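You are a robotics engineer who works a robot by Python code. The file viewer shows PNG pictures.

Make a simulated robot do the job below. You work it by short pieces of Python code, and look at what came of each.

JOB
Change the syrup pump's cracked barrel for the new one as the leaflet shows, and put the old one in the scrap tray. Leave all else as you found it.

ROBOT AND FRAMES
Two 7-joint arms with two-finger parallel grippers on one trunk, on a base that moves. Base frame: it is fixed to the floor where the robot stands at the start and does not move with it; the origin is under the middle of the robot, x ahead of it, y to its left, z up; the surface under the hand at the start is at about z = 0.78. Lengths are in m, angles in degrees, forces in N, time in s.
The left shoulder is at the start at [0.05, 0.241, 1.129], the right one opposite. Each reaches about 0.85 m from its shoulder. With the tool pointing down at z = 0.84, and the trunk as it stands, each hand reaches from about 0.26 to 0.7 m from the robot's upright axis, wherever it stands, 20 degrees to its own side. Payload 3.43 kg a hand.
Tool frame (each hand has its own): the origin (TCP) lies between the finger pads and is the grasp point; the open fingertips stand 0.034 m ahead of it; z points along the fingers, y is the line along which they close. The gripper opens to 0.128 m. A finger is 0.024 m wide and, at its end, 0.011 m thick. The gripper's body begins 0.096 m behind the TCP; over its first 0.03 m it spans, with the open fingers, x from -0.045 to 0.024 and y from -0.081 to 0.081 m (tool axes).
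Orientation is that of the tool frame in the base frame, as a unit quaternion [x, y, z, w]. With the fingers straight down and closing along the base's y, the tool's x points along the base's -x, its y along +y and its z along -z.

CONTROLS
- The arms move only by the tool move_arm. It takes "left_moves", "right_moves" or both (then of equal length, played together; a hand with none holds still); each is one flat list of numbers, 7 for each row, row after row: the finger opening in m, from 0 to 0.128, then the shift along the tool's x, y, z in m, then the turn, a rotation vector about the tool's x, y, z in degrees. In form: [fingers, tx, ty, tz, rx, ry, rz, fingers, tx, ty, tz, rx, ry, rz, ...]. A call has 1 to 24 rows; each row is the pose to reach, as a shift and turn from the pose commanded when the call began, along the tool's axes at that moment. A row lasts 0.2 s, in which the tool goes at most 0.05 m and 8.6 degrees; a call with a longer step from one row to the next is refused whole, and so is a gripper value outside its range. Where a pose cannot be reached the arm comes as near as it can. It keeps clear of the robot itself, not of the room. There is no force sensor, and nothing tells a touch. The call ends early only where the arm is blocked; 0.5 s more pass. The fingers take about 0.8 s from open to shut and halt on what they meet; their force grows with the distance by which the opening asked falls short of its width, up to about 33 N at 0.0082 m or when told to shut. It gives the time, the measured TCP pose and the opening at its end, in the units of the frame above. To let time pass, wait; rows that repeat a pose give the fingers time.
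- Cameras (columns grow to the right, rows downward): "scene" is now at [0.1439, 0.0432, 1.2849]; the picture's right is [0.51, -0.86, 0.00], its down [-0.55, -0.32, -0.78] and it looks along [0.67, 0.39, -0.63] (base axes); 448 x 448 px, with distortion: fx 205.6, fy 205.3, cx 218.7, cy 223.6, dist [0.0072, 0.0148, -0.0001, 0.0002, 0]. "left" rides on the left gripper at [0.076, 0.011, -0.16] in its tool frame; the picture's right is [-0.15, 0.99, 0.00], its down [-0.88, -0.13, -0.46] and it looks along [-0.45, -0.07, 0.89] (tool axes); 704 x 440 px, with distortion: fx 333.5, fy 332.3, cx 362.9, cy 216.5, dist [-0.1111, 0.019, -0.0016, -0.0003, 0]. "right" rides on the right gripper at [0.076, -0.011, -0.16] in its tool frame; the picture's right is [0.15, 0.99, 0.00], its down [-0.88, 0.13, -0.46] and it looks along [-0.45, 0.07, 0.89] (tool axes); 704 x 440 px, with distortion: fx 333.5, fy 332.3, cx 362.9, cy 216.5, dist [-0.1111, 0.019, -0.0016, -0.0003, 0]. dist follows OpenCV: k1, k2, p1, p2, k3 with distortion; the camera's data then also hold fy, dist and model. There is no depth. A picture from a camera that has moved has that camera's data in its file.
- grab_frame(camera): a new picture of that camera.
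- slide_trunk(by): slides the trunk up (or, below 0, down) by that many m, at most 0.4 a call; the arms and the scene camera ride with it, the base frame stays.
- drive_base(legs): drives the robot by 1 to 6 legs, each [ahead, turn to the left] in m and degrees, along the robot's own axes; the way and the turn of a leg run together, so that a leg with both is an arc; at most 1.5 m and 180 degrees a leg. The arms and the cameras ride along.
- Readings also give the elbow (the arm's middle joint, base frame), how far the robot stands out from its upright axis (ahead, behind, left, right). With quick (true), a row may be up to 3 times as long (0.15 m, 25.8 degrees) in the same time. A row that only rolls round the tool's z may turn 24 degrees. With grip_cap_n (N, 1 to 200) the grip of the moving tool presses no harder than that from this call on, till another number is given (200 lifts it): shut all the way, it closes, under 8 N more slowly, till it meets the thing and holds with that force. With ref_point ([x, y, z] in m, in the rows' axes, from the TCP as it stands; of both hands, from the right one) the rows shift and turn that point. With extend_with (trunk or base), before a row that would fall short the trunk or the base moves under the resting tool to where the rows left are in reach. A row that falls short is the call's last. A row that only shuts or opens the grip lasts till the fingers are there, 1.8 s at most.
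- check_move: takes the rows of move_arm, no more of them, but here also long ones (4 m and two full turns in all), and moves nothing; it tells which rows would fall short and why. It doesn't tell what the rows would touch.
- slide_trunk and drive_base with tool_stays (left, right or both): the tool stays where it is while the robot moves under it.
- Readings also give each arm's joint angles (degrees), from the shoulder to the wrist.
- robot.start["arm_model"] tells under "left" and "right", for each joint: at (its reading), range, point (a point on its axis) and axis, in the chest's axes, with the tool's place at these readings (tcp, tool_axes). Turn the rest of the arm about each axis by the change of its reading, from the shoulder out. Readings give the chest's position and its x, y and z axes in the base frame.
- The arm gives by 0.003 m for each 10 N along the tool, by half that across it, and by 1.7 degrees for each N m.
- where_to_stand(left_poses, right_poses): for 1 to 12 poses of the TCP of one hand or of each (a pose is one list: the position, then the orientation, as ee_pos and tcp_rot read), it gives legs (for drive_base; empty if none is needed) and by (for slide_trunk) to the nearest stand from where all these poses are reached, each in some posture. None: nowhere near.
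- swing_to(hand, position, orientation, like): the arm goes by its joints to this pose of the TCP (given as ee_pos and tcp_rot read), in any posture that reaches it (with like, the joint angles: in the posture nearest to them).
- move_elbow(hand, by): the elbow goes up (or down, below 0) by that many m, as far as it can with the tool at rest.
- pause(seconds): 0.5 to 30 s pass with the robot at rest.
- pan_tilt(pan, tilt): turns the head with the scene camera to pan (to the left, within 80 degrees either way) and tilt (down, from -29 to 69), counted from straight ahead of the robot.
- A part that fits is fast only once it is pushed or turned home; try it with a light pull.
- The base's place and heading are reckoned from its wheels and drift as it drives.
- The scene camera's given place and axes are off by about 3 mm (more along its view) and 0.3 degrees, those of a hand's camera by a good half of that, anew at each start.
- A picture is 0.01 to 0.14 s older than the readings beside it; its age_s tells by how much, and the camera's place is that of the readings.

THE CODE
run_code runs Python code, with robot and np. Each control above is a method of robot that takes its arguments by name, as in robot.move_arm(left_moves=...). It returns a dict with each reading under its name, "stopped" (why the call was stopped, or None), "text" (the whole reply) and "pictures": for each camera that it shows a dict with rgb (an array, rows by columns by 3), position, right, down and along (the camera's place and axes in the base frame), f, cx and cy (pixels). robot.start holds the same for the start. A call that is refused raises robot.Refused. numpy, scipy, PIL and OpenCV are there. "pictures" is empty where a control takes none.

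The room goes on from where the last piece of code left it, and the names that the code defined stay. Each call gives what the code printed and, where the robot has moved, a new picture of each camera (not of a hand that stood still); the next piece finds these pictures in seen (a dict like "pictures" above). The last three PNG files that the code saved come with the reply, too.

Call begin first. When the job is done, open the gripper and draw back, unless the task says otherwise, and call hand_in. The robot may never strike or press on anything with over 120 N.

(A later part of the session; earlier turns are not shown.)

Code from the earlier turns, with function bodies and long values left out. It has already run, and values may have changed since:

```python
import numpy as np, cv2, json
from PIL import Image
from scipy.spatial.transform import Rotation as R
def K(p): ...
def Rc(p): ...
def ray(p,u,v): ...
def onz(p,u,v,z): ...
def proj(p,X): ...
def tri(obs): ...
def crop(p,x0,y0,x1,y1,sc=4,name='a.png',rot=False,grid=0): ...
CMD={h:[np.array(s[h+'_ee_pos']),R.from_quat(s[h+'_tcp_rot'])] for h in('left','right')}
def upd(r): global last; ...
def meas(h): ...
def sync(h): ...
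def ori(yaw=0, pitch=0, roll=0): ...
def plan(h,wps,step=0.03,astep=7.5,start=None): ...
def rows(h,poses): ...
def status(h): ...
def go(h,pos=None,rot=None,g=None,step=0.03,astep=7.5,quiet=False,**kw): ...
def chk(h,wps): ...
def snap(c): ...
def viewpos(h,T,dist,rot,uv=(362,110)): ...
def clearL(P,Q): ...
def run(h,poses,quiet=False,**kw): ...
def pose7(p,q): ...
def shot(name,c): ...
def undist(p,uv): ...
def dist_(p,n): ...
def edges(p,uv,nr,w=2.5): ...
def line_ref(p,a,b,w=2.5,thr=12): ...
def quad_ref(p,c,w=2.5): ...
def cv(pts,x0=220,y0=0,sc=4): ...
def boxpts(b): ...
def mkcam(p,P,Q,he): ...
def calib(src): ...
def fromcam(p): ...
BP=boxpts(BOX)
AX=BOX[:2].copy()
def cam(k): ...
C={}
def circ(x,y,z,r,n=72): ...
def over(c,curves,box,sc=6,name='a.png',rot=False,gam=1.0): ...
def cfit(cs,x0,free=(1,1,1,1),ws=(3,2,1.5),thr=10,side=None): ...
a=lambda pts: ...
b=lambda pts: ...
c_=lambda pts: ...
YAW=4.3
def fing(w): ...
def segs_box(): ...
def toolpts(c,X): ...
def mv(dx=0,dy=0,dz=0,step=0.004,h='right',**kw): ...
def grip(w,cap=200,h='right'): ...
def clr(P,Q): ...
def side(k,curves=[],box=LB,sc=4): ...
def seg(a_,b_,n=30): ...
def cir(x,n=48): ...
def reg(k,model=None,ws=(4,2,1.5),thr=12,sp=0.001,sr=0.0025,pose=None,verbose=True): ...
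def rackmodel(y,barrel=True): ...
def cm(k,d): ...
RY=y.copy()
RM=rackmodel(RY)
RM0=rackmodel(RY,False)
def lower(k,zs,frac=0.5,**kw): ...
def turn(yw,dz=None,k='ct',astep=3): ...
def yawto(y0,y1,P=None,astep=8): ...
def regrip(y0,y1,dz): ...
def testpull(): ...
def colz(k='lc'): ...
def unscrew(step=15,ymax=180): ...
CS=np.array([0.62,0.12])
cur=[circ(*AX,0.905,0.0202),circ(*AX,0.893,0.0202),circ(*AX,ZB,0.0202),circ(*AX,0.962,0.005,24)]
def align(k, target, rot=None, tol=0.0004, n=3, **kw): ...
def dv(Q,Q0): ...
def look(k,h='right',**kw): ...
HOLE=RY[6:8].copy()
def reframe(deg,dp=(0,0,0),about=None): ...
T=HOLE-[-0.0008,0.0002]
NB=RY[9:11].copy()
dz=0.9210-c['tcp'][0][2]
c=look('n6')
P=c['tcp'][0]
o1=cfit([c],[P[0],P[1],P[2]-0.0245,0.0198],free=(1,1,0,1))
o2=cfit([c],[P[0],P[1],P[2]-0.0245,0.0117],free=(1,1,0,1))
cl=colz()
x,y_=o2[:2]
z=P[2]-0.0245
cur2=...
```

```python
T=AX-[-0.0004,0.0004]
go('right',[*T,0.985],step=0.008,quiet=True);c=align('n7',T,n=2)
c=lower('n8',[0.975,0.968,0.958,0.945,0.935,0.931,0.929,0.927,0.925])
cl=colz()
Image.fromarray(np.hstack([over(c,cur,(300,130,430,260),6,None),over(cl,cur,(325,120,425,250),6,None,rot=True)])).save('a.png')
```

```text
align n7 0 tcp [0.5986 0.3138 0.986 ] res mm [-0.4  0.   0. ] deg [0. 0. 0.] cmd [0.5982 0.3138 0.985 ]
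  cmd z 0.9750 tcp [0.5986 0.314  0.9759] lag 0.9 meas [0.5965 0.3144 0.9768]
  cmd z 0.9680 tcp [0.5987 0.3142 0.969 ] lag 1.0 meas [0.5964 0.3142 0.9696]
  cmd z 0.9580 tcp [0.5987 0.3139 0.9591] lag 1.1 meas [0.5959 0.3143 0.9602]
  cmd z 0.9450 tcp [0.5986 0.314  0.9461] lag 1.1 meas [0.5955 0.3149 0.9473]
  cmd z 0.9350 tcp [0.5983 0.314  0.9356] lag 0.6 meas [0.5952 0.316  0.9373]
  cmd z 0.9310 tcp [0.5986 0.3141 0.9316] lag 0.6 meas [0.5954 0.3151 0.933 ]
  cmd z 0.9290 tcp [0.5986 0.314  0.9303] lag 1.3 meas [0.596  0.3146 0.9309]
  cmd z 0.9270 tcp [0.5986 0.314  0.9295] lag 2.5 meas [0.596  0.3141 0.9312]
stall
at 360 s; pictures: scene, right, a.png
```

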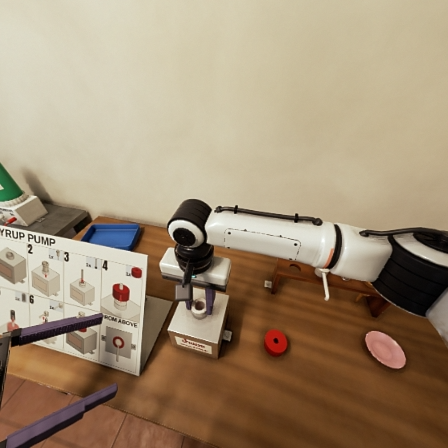

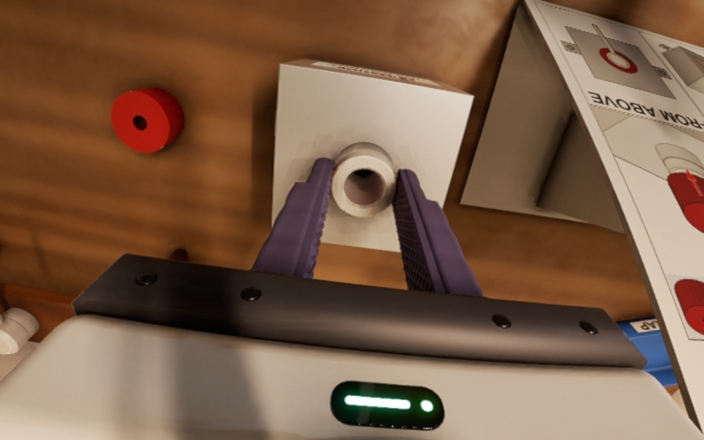

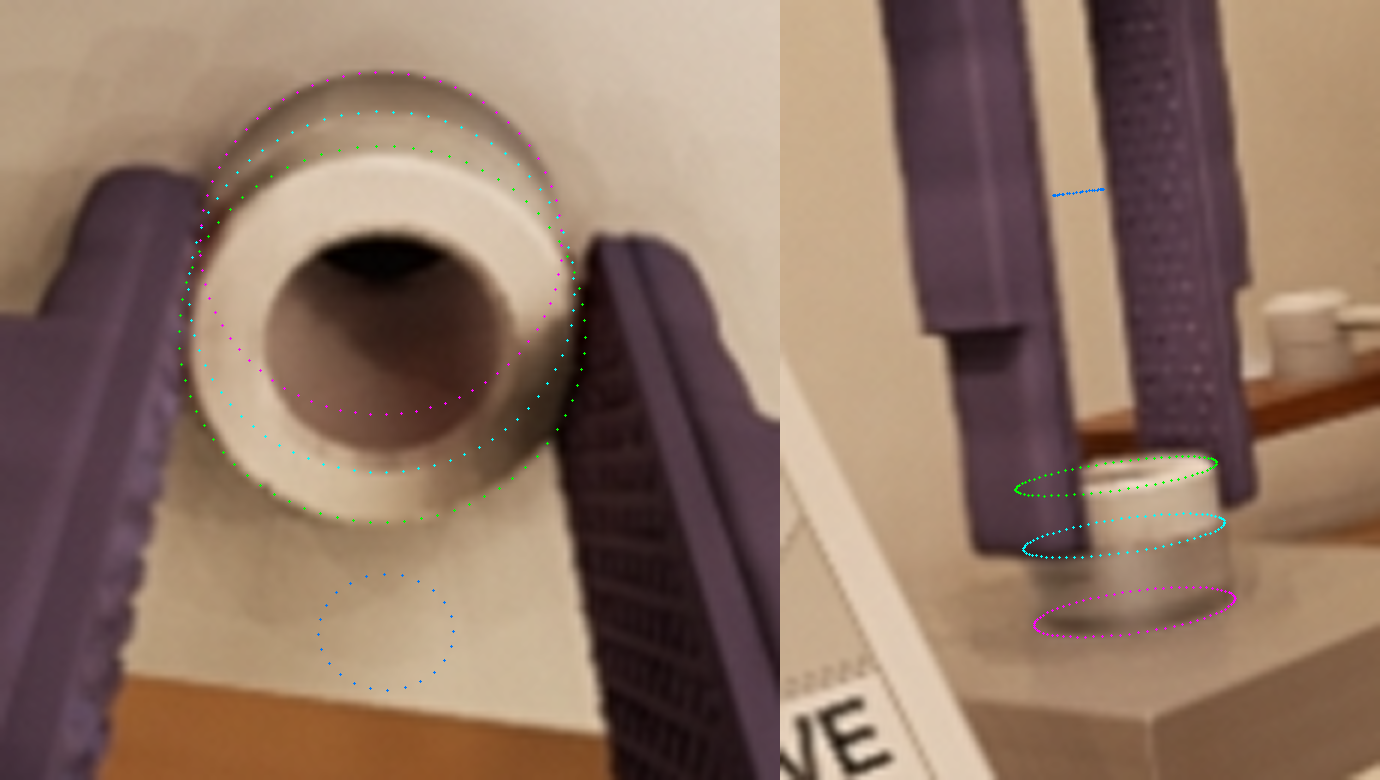

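```python
mv(dz=1.5,quiet=True);grip(0.054,cap=25);mv(dz=50,step=0.012,quiet=True);c=look('n9')
NBP=cfit([c],[*AX,0.905,0.0118],free=(1,1,0,1))
run('right',plan('right',[([*AX,1.02],None,0.034),([0.72,0.05,1.02],),([*HOLE,1.015],)],step=0.025));c=look('q0',model=RM0,thr=4)
ob=cfit([c],[*HOLE,0.8965,0.0118],free=(1,1,0,1));rt=cfit([c],[*ob[:2],0.9535,0.005],free=(1,1,0,1))
cur3=[circ(*ob),circ(*ob[:2],0.9535,0.006,24),circ(*ob[:2],0.9535,0.0045,24)]
Image.fromarray(np.hstack([over(c,cur3,(320,105,410,205),8,None),over(C['n9'],[circ(*NBP)],(320,105,410,205),8,None)])).save('a.png')
```

```text
right t 361.0 pos [0.598  0.3154 0.9307] err mm [-0.2  1.6  2.2] deg [ 0.3 -0.1 -0.1] grip 0.0538 J [80.0, -4.7, -89.7, 81.5, 79.8, -89.3, 89.4]
reg n9 tcp [0.5989 0.3142 0.9795] -cmd mm [0.7 0.4 1. ] deg [ 0.14 -0.09 -0.08]
circle [0.5981 0.3144 0.905  0.0117] n 72 inl 71
right t 367.3 pos [ 0.8169 -0.1015  1.0169] err mm [-3.1  0.3  1.9] deg [ 0.7 -0.2 -0.1] grip 0.0337 J [87.2, 46.7, -79.8, 72.9, 86.0, -96.7, 29.0]
reg q0 tcp [ 0.821  -0.1038  1.0158] -cmd mm [ 1.  -2.   0.8] deg [ 0.53 -0.08  0.06]
circle [ 0.8212 -0.1017  0.8965  0.0132] n 67 inl 48
circle [ 0.8209 -0.1019  0.9535  0.006 ] n 72 inl 70
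at 367 s; pictures: scene, right, a.png
```

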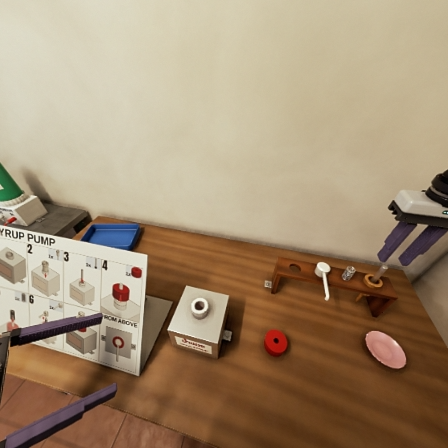

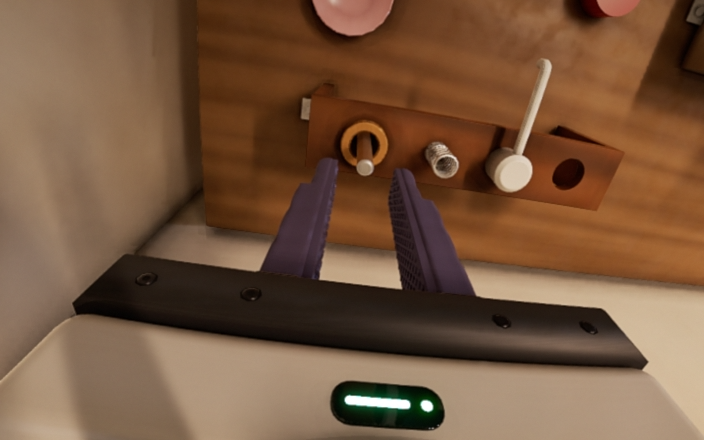

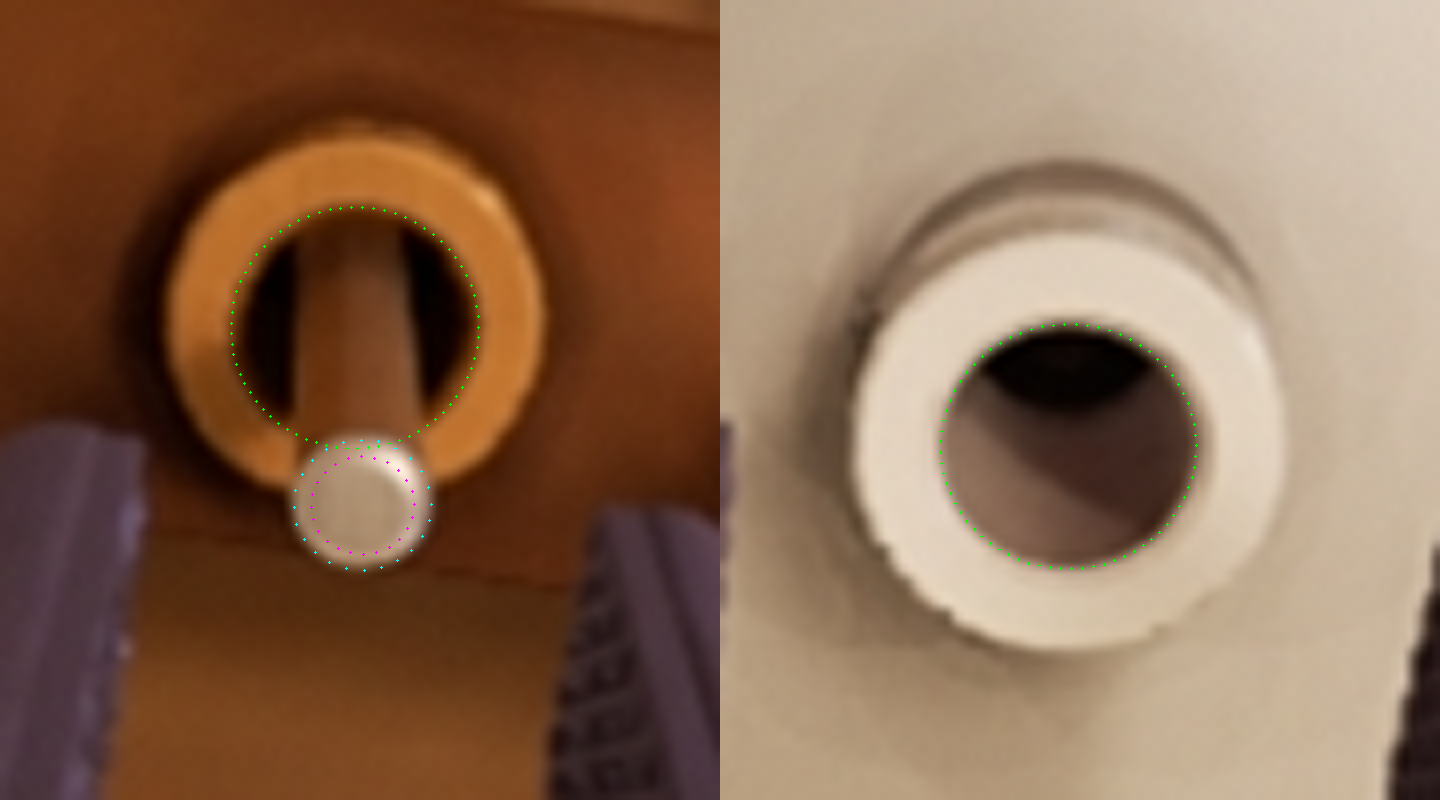

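```python
T=np.array([0.8209,-0.1019])+[0.0003,-0.0003]
go('right',[T[0]-0.0008,T[1]+0.001,0.960],step=0.01,quiet=True);c=align('q1',T,model=RM0,thr=4,n=3);print(dv(c['tcp'][1],ori(YAW)))
grip(0.0,cap=25);c=look('q2',model=RM0,thr=4);PTCP=c['tcp'][0].copy()
ims=[]
for d in(10,20,20):
    mv(dz=d,step=0.003,quiet=True);c=look('q3',model=RM0,thr=4);ims.append(side('l9',box=(280,150,340,240),sc=7))
Image.fromarray(np.hstack(ims)).save('a.png');over(c,[circ(*ob)],(310,105,420,235),7,'b.png');0
```

```text
align q1 2 tcp [ 0.8211 -0.1026  0.9608] res mm [0.1 0.4 0. ] deg [0. 0. 0.] cmd [ 0.8198 -0.1008  0.96  ]
[ 0.2  -0.15  0.42]
right t 371.2 pos [ 0.8185 -0.1     0.9623] err mm [-1.3  0.8  2.3] deg [ 0.2 -0.4 -0.1] grip 0.0108 J [81.2, 46.5, -80.5, 73.1, 83.4, -90.7, 29.2]
reg q2 tcp [ 0.8207 -0.1017  0.9608] -cmd mm [ 0.9 -0.9  0.8] deg [ 0.18 -0.14 -0.04]
reg q3 tcp [ 0.8205 -0.1016  0.9709] -cmd mm [ 0.7 -0.8  0.9] deg [ 0.19 -0.18  0.05]
reg q3 tcp [ 0.8212 -0.1021  0.991 ] -cmd mm [ 1.4 -1.2  1. ] deg [ 0.2  -0.2   0.04]
reg q3 tcp [ 0.821  -0.1009  1.0102] -cmd mm [ 1.2 -0.   0.2] deg [ 0.14 -0.23  0.  ]
at 376 s; pictures: scene, right, a.png, b.png
```

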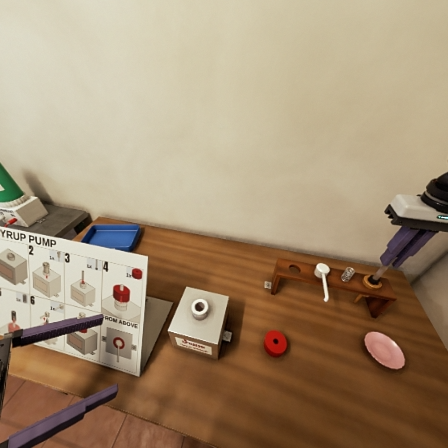

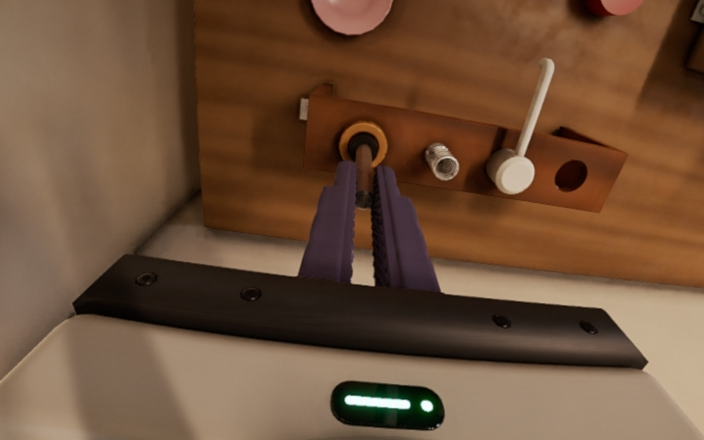

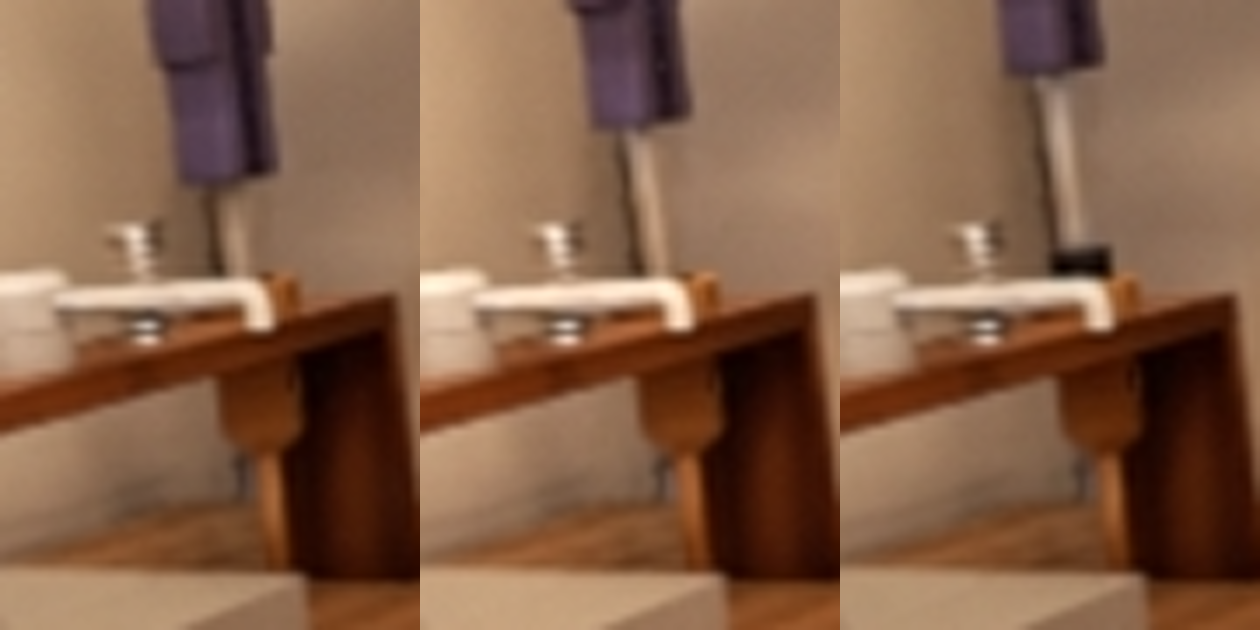

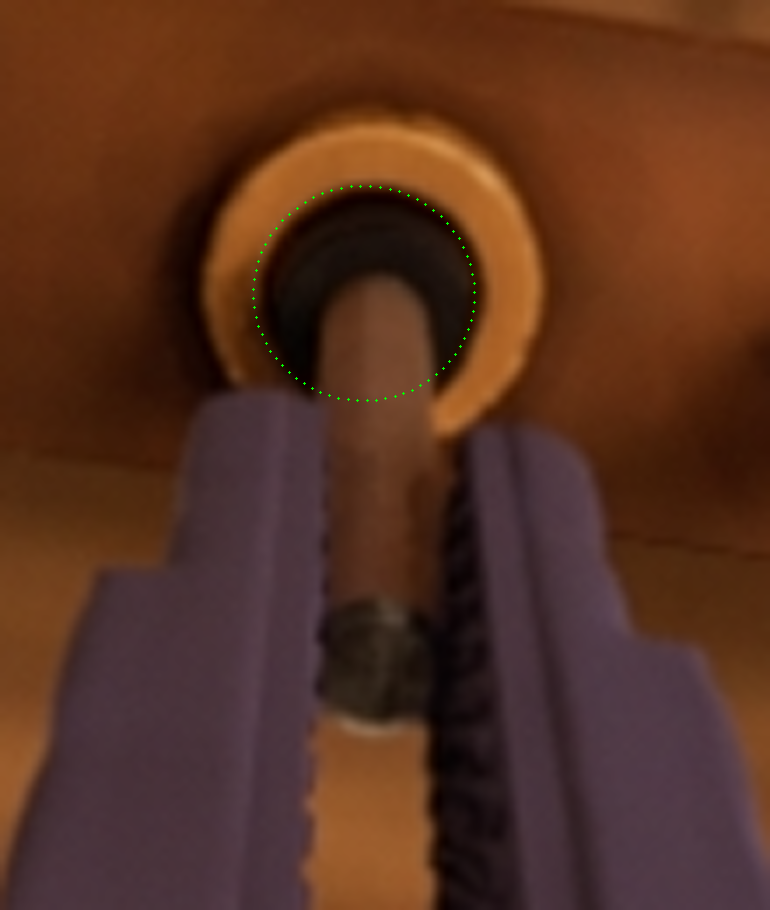

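```python
mv(dz=15,step=0.004,quiet=True);mv(dz=40,step=0.012,quiet=True)
run('right',plan('right',[([0.72,0.05,1.065],),([*AX,1.06],),([*AX,1.032],)],step=0.02));c=look('q4');cl=colz('lq4')
P,Q=c['tcp'];x,y_=P[0]-0.0003,P[1]+0.0003
cur4=[circ(x,y_,P[2]-0.104,0.0108,36),circ(x,y_,P[2]-0.114,0.0108,36),circ(*NBP),circ(x,y_,P[2]-0.006,0.006,24)]
Image.fromarray(np.hstack([over(c,cur4,(320,105,410,215),8,None),over(cl,cur4,(335,140,415,250),8,None,rot=True)])).save('a.png')
```

```text
right t 384.4 pos [0.5944 0.3148 1.0328] err mm [-3.4  0.6  0.8] deg [ 0.4 -0.4 -0.1] grip 0.0108 J [89.8, -5.0, -82.7, 82.7, 88.4, -96.9, 90.7]
reg q4 tcp [0.5978 0.3146 1.0317] -cmd mm [-0.   0.4 -0.3] deg [ 0.21 -0.21 -0.07]
at 384 s; pictures: scene, right, a.png
```

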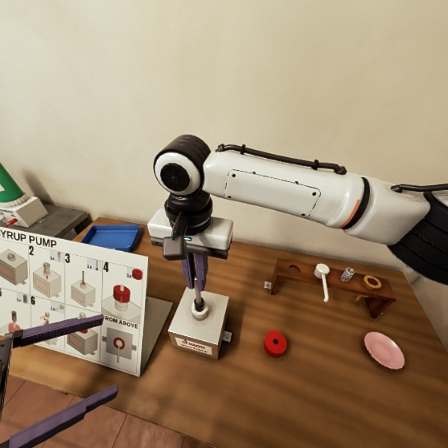

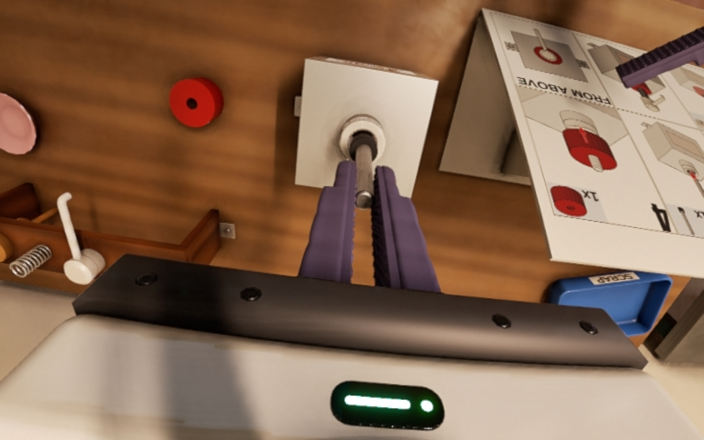

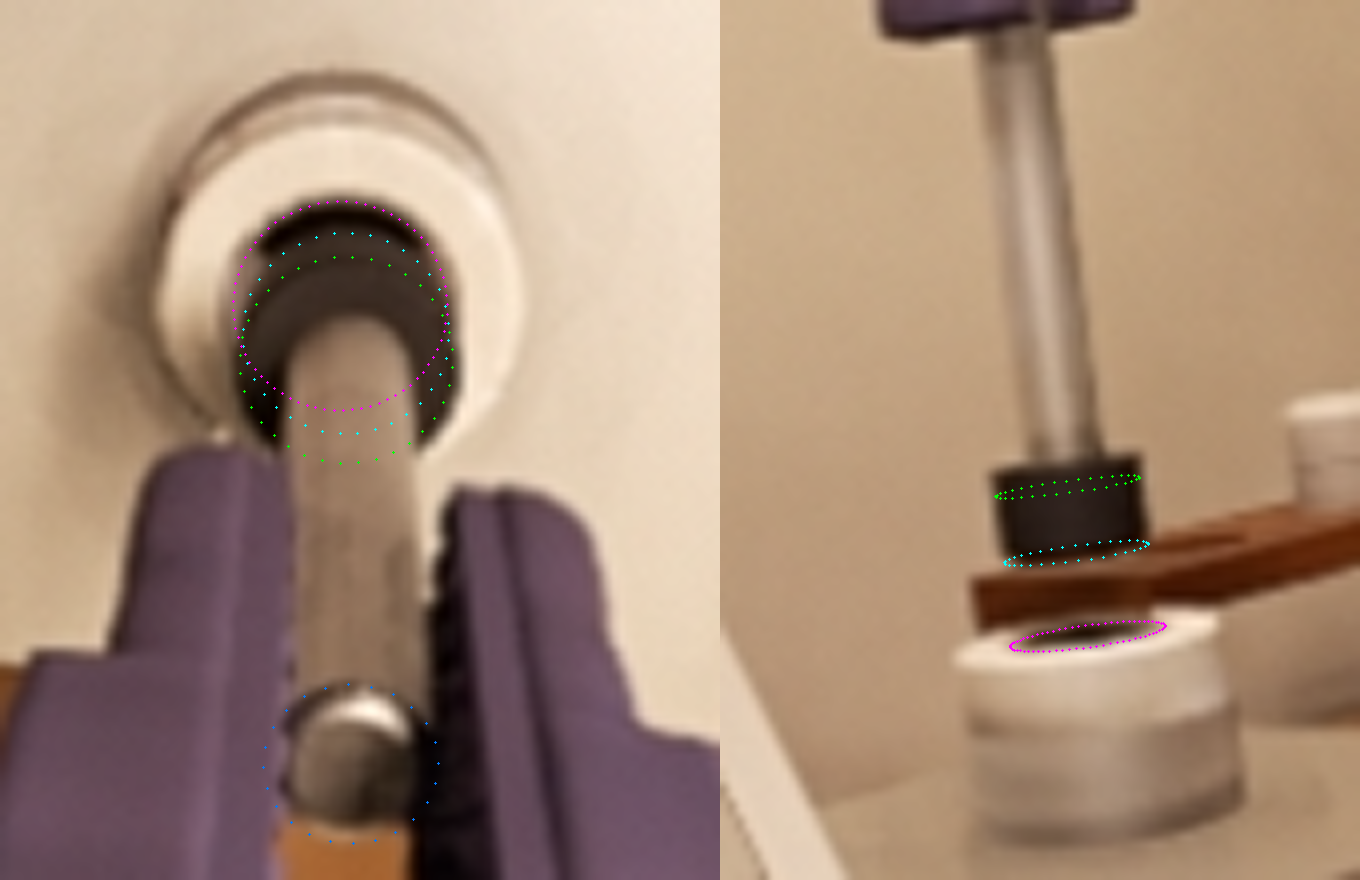

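```python
T=NBP[:2]-[-0.0003,0.0003]
go('right',[T[0],T[1]-0.0003,1.023],step=0.003,quiet=True);c=align('q5',T,n=2,tol=0.0003)
c=lower('q6',[1.019,1.016,1.012,1.002,0.99,0.978,0.973,0.970,0.968,0.966])
cl=colz();Image.fromarray(np.hstack([over(c,cur,(300,130,430,260),6,None),over(cl,cur,(325,120,425,250),6,None,rot=True)])).save('a.png')
```

```text
align q5 0 tcp [0.5984 0.3141 1.0232] res mm [-0.1  0.   0. ] deg [0. 0. 0.] cmd [0.5984 0.3138 1.023 ]
  cmd z 1.0190 tcp [0.5985 0.3138 1.0186] lag -0.4 meas [0.5966 0.3149 1.0185]
  cmd z 1.0160 tcp [0.5985 0.3139 1.0167] lag 0.7 meas [0.5964 0.3148 1.0178]
  cmd z 1.0120 tcp [0.5985 0.3138 1.0124] lag 0.4 meas [0.5949 0.3143 1.0138]
  cmd z 1.0020 tcp [0.5987 0.3142 1.0029] lag 0.9 meas [0.5971 0.315  1.0039]
  cmd z 0.9900 tcp [0.5985 0.314  0.9906] lag 0.6 meas [0.5959 0.3148 0.9922]
  cmd z 0.9780 tcp [0.5986 0.3141 0.9786] lag 0.6 meas [0.5947 0.3148 0.9805]
  cmd z 0.9730 tcp [0.5985 0.314  0.9732] lag 0.2 meas [0.5955 0.314  0.9747]
  cmd z 0.9700 tcp [0.5986 0.314  0.9707] lag 0.7 meas [0.5961 0.3142 0.972 ]
  cmd z 0.9680 tcp [0.5987 0.3139 0.9684] lag 0.4 meas [0.5963 0.3136 0.9697]
  cmd z 0.9660 tcp [0.5987 0.314  0.9678] lag 1.8 meas [0.5963 0.3137 0.9692]
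stall
at 395 s; pictures: scene, right, a.png
```

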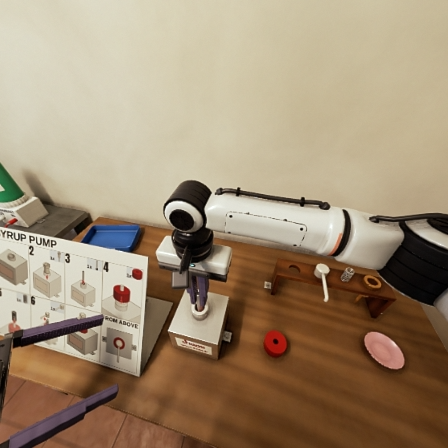

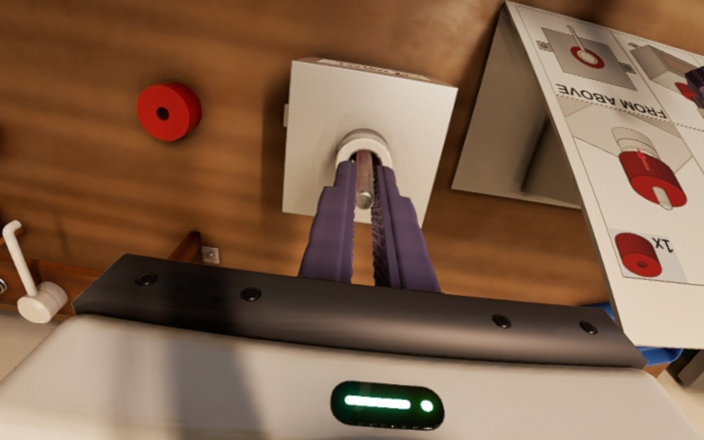

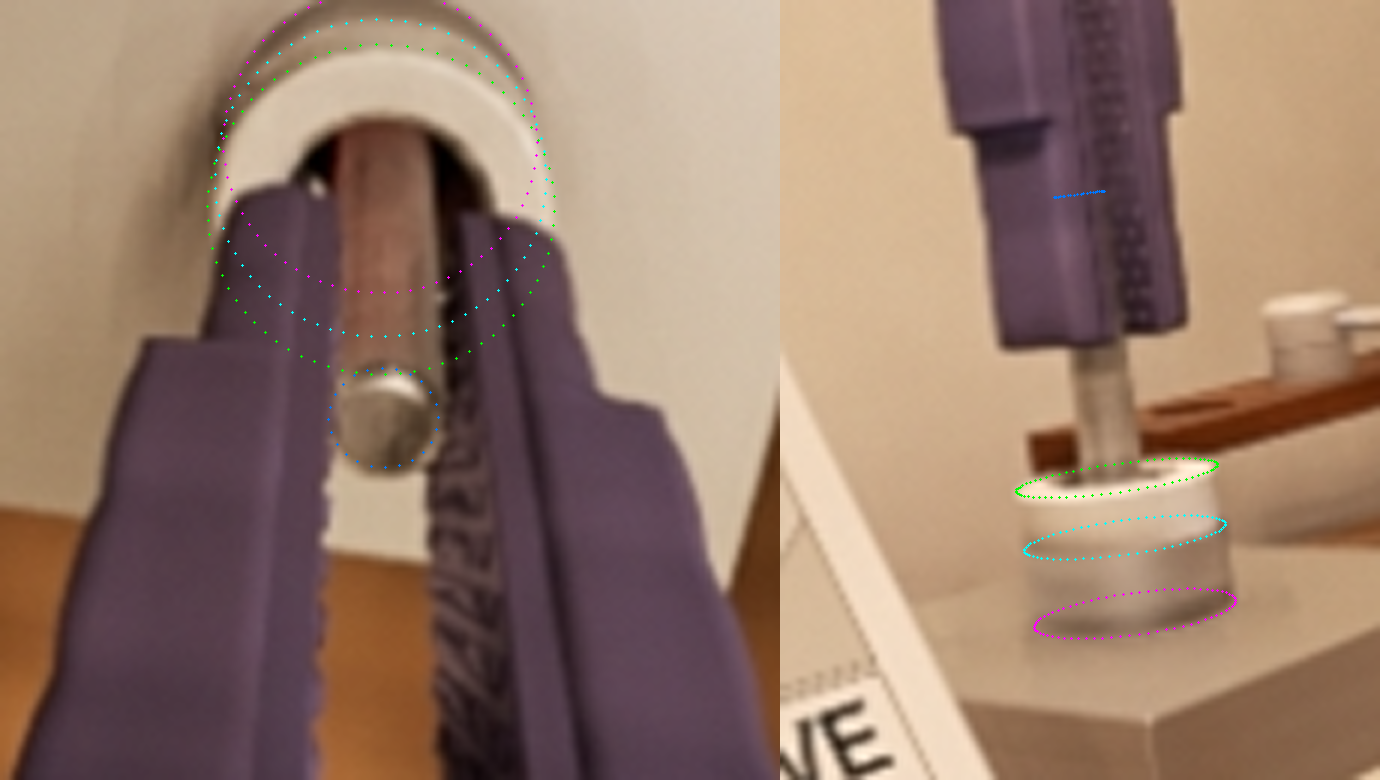

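```python
mv(dz=1.2,quiet=True);grip(0.03,cap=25);mv(dz=55,step=0.012,quiet=True);c=look('q7')
RT=cfit([c],[*AX,0.9605,0.006],free=(1,1,0,1));cl=colz()
Image.fromarray(np.hstack([over(c,[circ(*RT),circ(*NBP)],(320,105,410,205),8,None),over(cl,[circ(*RT),circ(*NBP)],(335,130,415,230),8,None,rot=True)])).save('a.png')
run('right',plan('right',[([*CS,1.02],None,0.074),([*CS,0.95],)],step=0.025))
yawto(0,170);c=look('k0');status('right')
ZC=0.8165+0.0015-0.0115
kc=cfit([c],[*CS,ZC,0.0266],free=(1,1,0,1),ws=(5,3,1.5));over(c,[circ(*kc),BP],(60,40,460,280),3,'b.png');0
```

```text
right t 396.4 pos [0.5963 0.3137 0.9692] err mm [-2.1 -0.1  2. ] deg [ 0.4 -0.4 -0.1] grip 0.0299 J [83.5, -4.6, -87.6, 82.8, 82.8, -91.8, 90.2]
reg q7 tcp [0.5986 0.3139 1.0225] -cmd mm [0.3 0.1 0.3] deg [ 0.21 -0.21 -0.09]
circle [0.5988 0.316  0.9605 0.0051] n 66 inl 52
right t 400.5 pos [0.6188 0.1194 0.9491] err mm [-1.2 -0.6 -0.9] deg [ 0.3  0.  -0.2] grip 0.0735 J [79.8, 31.4, -86.8, 112.5, 81.1, -91.0, 83.9]
reg k0 tcp [0.6211 0.121  0.9506] -cmd mm [1.1 1.  0.6] deg [ 0.11 -0.13  0.19]
right t 405.7 pos [0.6171 0.1218 0.9522] err mm [-2.9  1.8  2.2] deg [ 0.2 -0.1  0.3] grip 0.0735 J [85.1, 31.5, -92.4, 112.8, 84.2, -86.9, -85.2]
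circle [0.6209 0.1198 0.8065 0.0271] n 72 inl 72
at 406 s; pictures: scene, right, a.png, b.png
```

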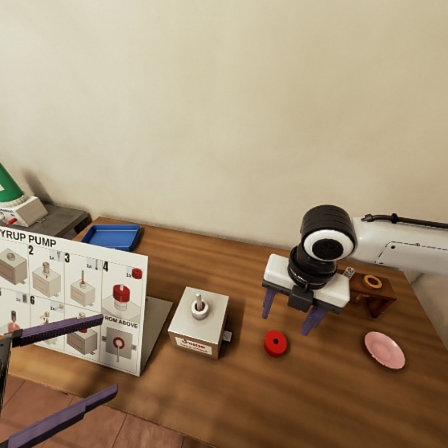

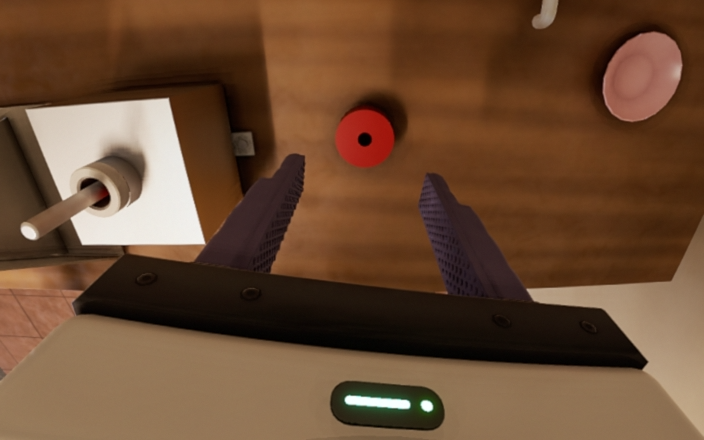

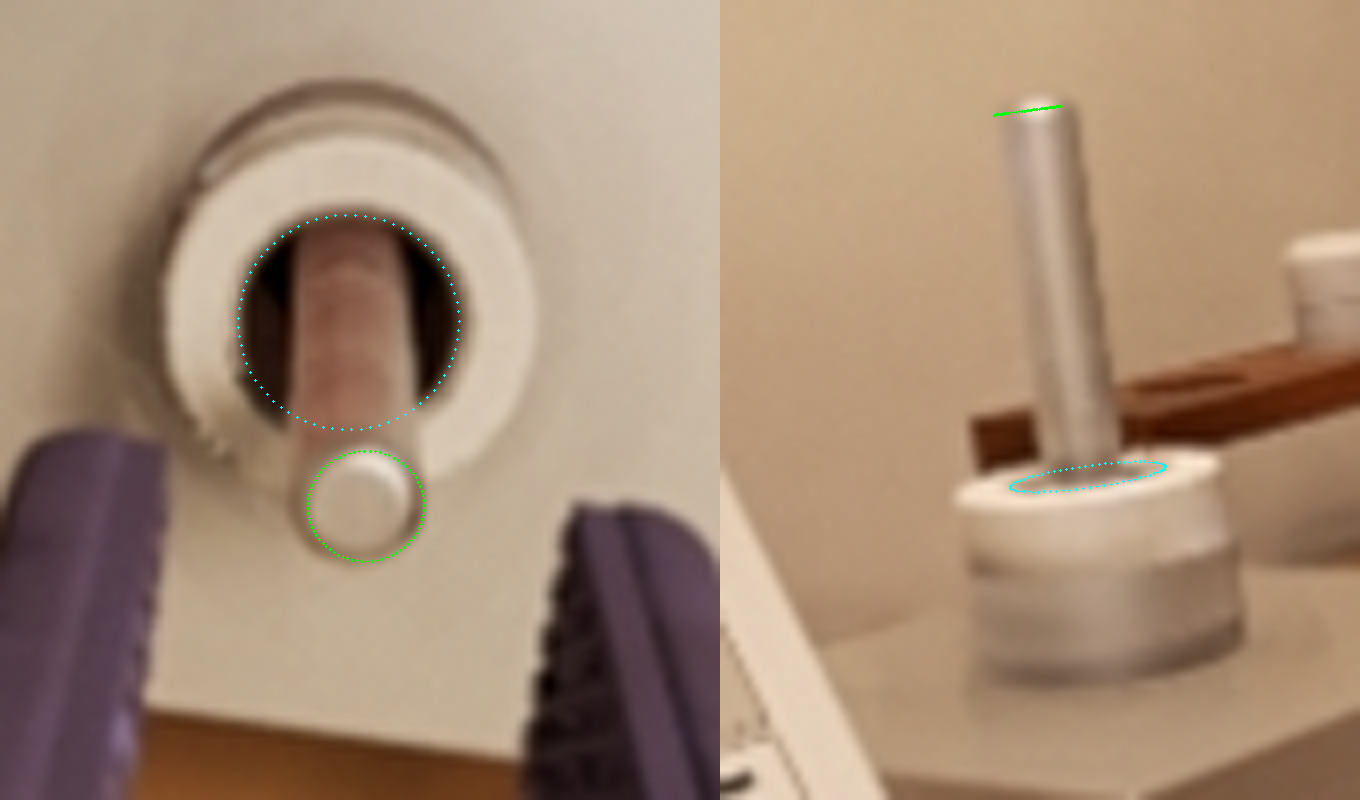

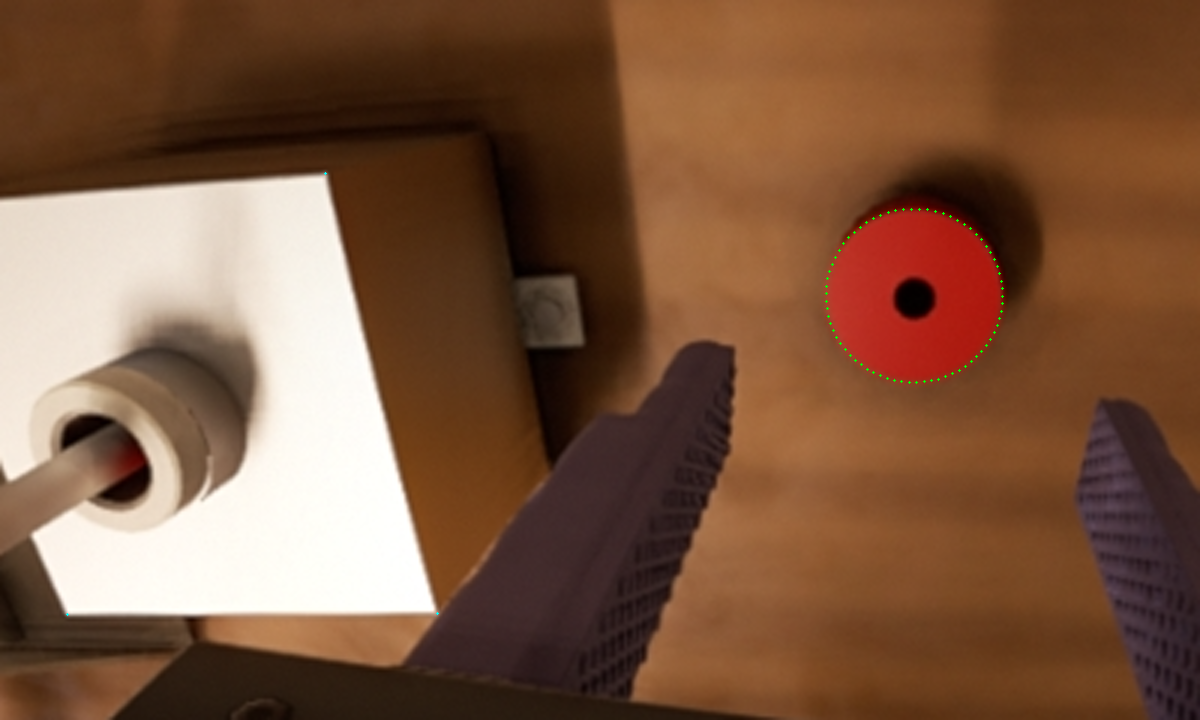

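```python
def inhand(k,dz,r,ws=(4,2,1.5),thr=6):
    shot(k,'right');c=cam(k);P,Q=c['cmd'];x=cfit([c],[P[0],P[1],P[2]+dz,r],free=(1,1,0,1),ws=ws,thr=thr);o=x[:3]-P;print('offset mm',(o*1000).round(2),'r',round(x[3],4));return o,c,x
go('right',[0.6200,0.1190,0.85],step=0.015,quiet=True);go('right',[0.6200,0.1190,0.8175],step=0.005)
o,c,x=inhand('k1',-0.011,0.0266)
if np.linalg.norm(o[:2])>0.0005: mv(o[0]*1000,o[1]*1000,0);o,c,x=inhand('k1',-0.011,0.0266)
grip(0.0);o,c,x=inhand('k2',-0.011,0.0266);oh,c,xh=inhand('k2',-0.011,0.0066,ws=(2,1.5))
over(c,[circ(*x),circ(*xh,24)],(290,120,440,270),6,'a.png',gam=0.7);0
```

```text
right t 409.3 pos [0.6181 0.1215 0.818 ] err mm [-1.9  2.5  0.5] deg [ 0.1 -0.   0.2] grip 0.0735 J [72.9, 28.7, -101.9, 104.1, 69.9, -74.7, -86.9]
circle [0.6195 0.1185 0.8065 0.0269] n 72 inl 70
offset mm [ -0.5   -0.52 -11.  ] r 0.0269
right t 409.5 pos [0.6181 0.1216 0.8181] err mm [-1.4  3.1  0.6] deg [ 0.1 -0.   0.2] grip 0.0735 J [72.9, 28.7, -101.9, 104.1, 69.9, -74.7, -86.9]
circle [0.619  0.1179 0.8065 0.027 ] n 72 inl 72
offset mm [ -0.52  -0.56 -11.  ] r 0.027
right t 411.1 pos [0.6181 0.1216 0.818 ] err mm [-1.4  3.1  0.5] deg [ 0.1 -0.   0.2] grip 0.0533 J [72.9, 28.7, -101.9, 104.1, 69.9, -74.7, -86.9]
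circle [0.619  0.1182 0.8065 0.0269] n 61 inl 56
offset mm [ -0.49  -0.29 -11.  ] r 0.0269
circle [0.6189 0.1182 0.8065 0.0065] n 72 inl 72
offset mm [ -0.56  -0.29 -11.  ] r 0.0065
at 411 s; pictures: scene, right, a.png
```

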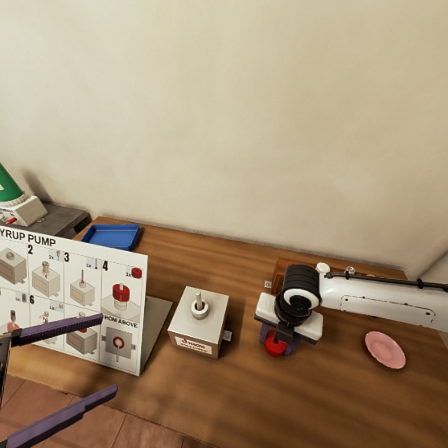

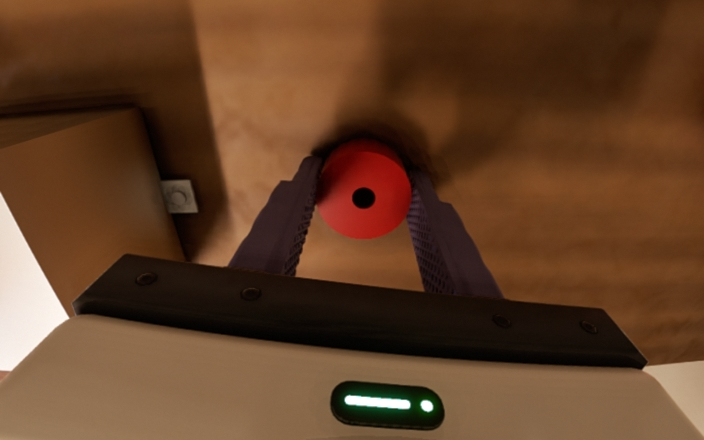

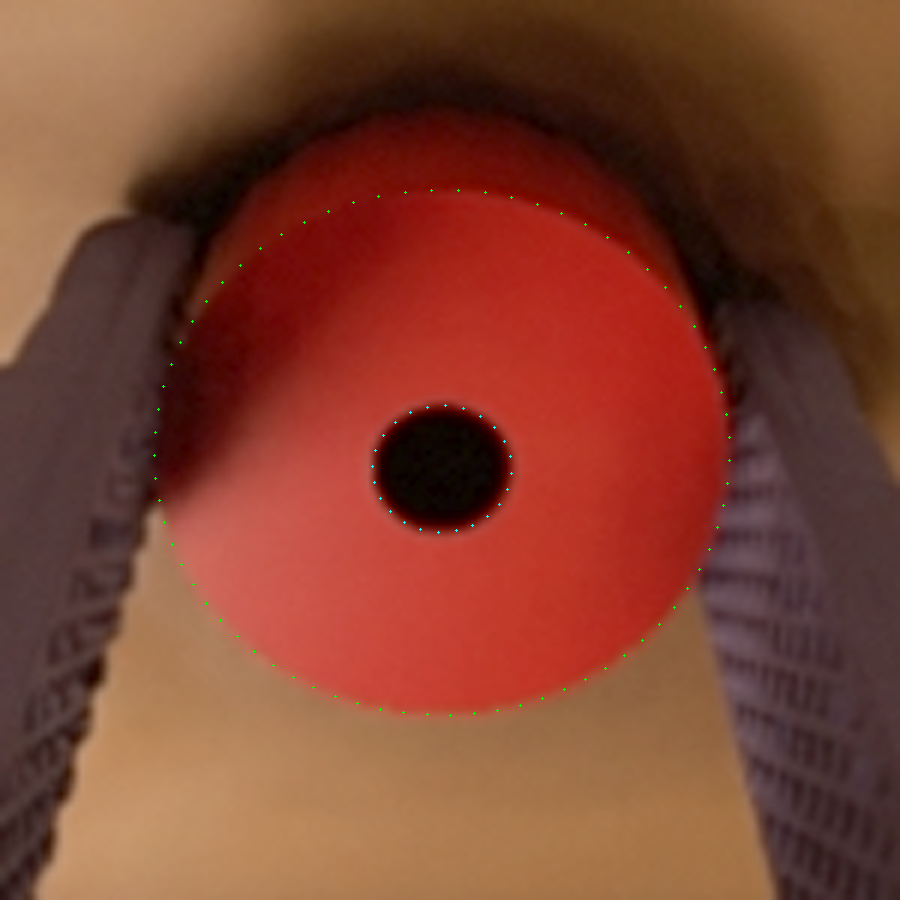

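```python
Q170=ori(YAW+170)
run('right',plan('right',[([0.62,0.119,0.86],),([0.62,0.119,1.025],),([0.598,0.3145,1.025],),([0.598,0.3145,1.012],)],step=0.02));c=look('k3')
go('right',[0.598,0.3145,0.980],step=0.005,quiet=True);c=look('k4');cl=colz()
P=c['tcp'][0];xh=cfit([c],[P[0],P[1],P[2]-0.0095,0.0065],free=(1,1,0,1),ws=(2,1.5));print('hole',xh)
Image.fromarray(np.hstack([over(c,[circ(*xh,24),circ(0.5985,0.3153,0.9615,0.0045,24)],(340,170,390,225),14,None,gam=0.6),over(cl,[circ(*xh),circ(*NBP)],(335,140,415,250),7,None,rot=True)])).save('a.png')
```

```text
right t 416.2 pos [0.5945 0.3158 1.013 ] err mm [-3.5  1.3  1. ] deg [ 0.1 -0.1  0.1] grip 0.0533 J [92.6, -4.7, -89.1, 82.6, 92.4, -90.8, -79.2]
reg k3 tcp [0.5975 0.3148 1.0129] -cmd mm [-0.5  0.3  0.9] deg [0.02 0.04 0.02]
reg k4 tcp [0.598  0.3149 0.9806] -cmd mm [0.  0.4 0.6] deg [0.02 0.13 0.05]
circle [0.5987 0.3148 0.9711 0.0063] n 68 inl 56
hole [0.5987 0.3148 0.9711 0.0063]
at 418 s; pictures: scene, right, a.png
```

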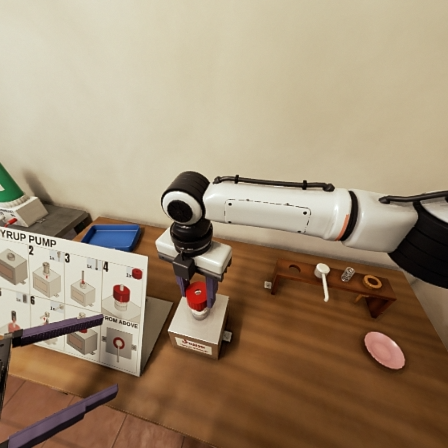

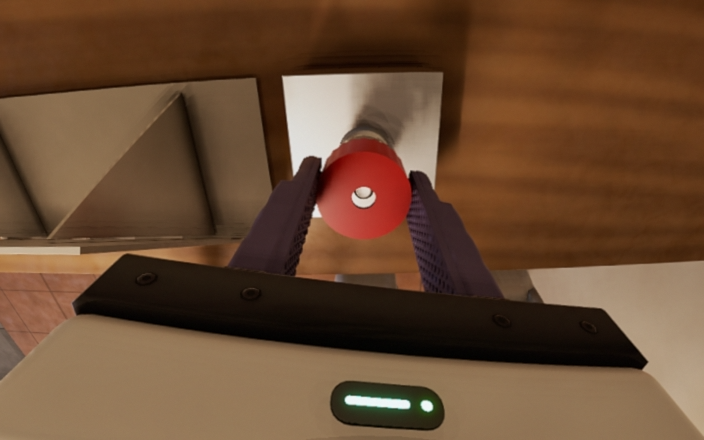

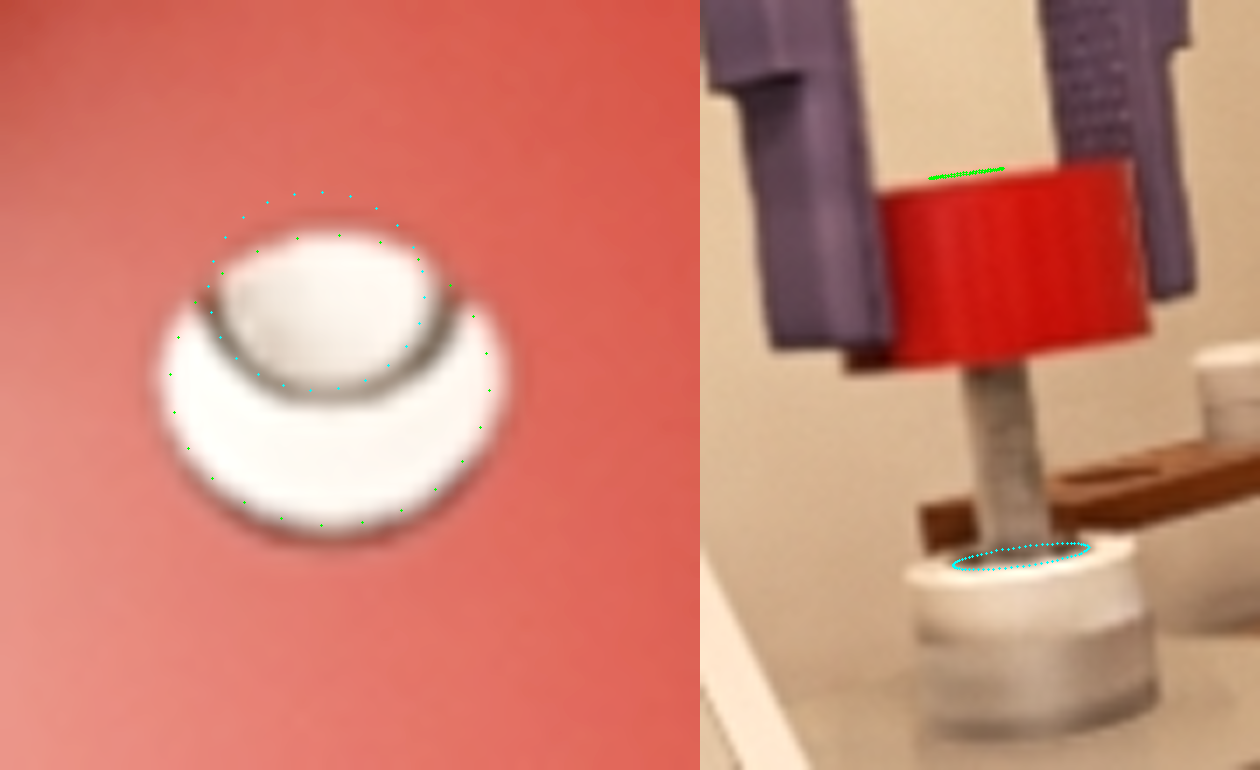

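```python
c=lower('k5',[0.976,0.973,0.970,0.962,0.952])
c=align('k6',AX+[-0.0002,0.0002],n=2,tol=0.0004)
c=lower('k7',[0.946,0.942,0.938,0.933,0.930,0.928,0.926,0.924])
cl=colz();Image.fromarray(np.hstack([over(c,[],(300,130,430,260),6,None),over(cl,[circ(*AX,0.9181,0.0266),circ(*AX,0.889,0.0266)],(325,120,425,250),6,None,rot=True)])).save('a.png')
```

```text
cmd z 0.9760 tcp [0.598  0.3151 0.9768] lag 0.8 meas [0.5947 0.316  0.9777]
  cmd z 0.9730 tcp [0.5981 0.3152 0.9743] lag 1.3 meas [0.5955 0.3159 0.9758]
  cmd z 0.9700 tcp [0.5981 0.3152 0.9706] lag 0.6 meas [0.5951 0.3158 0.9712]
  cmd z 0.9620 tcp [0.5982 0.3151 0.963 ] lag 1.0 meas [0.5955 0.3156 0.9635]
  cmd z 0.9520 tcp [0.5991 0.3152 0.9536] lag 1.6 meas [0.5964 0.3146 0.9551]
align k6 2 tcp [0.5972 0.3146 0.9535] res mm [ 0.4 -0.2  0. ] deg [0. 0. 0.] cmd [0.5972 0.3135 0.952 ]
  cmd z 0.9460 tcp [0.5976 0.3142 0.9474] lag 1.4 meas [0.5954 0.3156 0.9486]
  cmd z 0.9420 tcp [0.5975 0.314  0.9432] lag 1.2 meas [0.5947 0.315  0.9438]
  cmd z 0.9380 tcp [0.5974 0.3139 0.9392] lag 1.2 meas [0.5948 0.314  0.9395]
  cmd z 0.9330 tcp [0.5977 0.3138 0.9338] lag 0.8 meas [0.5949 0.3134 0.9348]
  cmd z 0.9300 tcp [0.5979 0.3141 0.931 ] lag 1.0 meas [0.595  0.3143 0.932 ]
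  cmd z 0.9280 tcp [0.5984 0.3146 0.929 ] lag 1.0 meas [0.5952 0.3149 0.9292]
  cmd z 0.9260 tcp [0.5984 0.3146 0.9289] lag 2.9 meas [0.5952 0.3149 0.9292]
stall
at 429 s; pictures: scene, right, a.png
```

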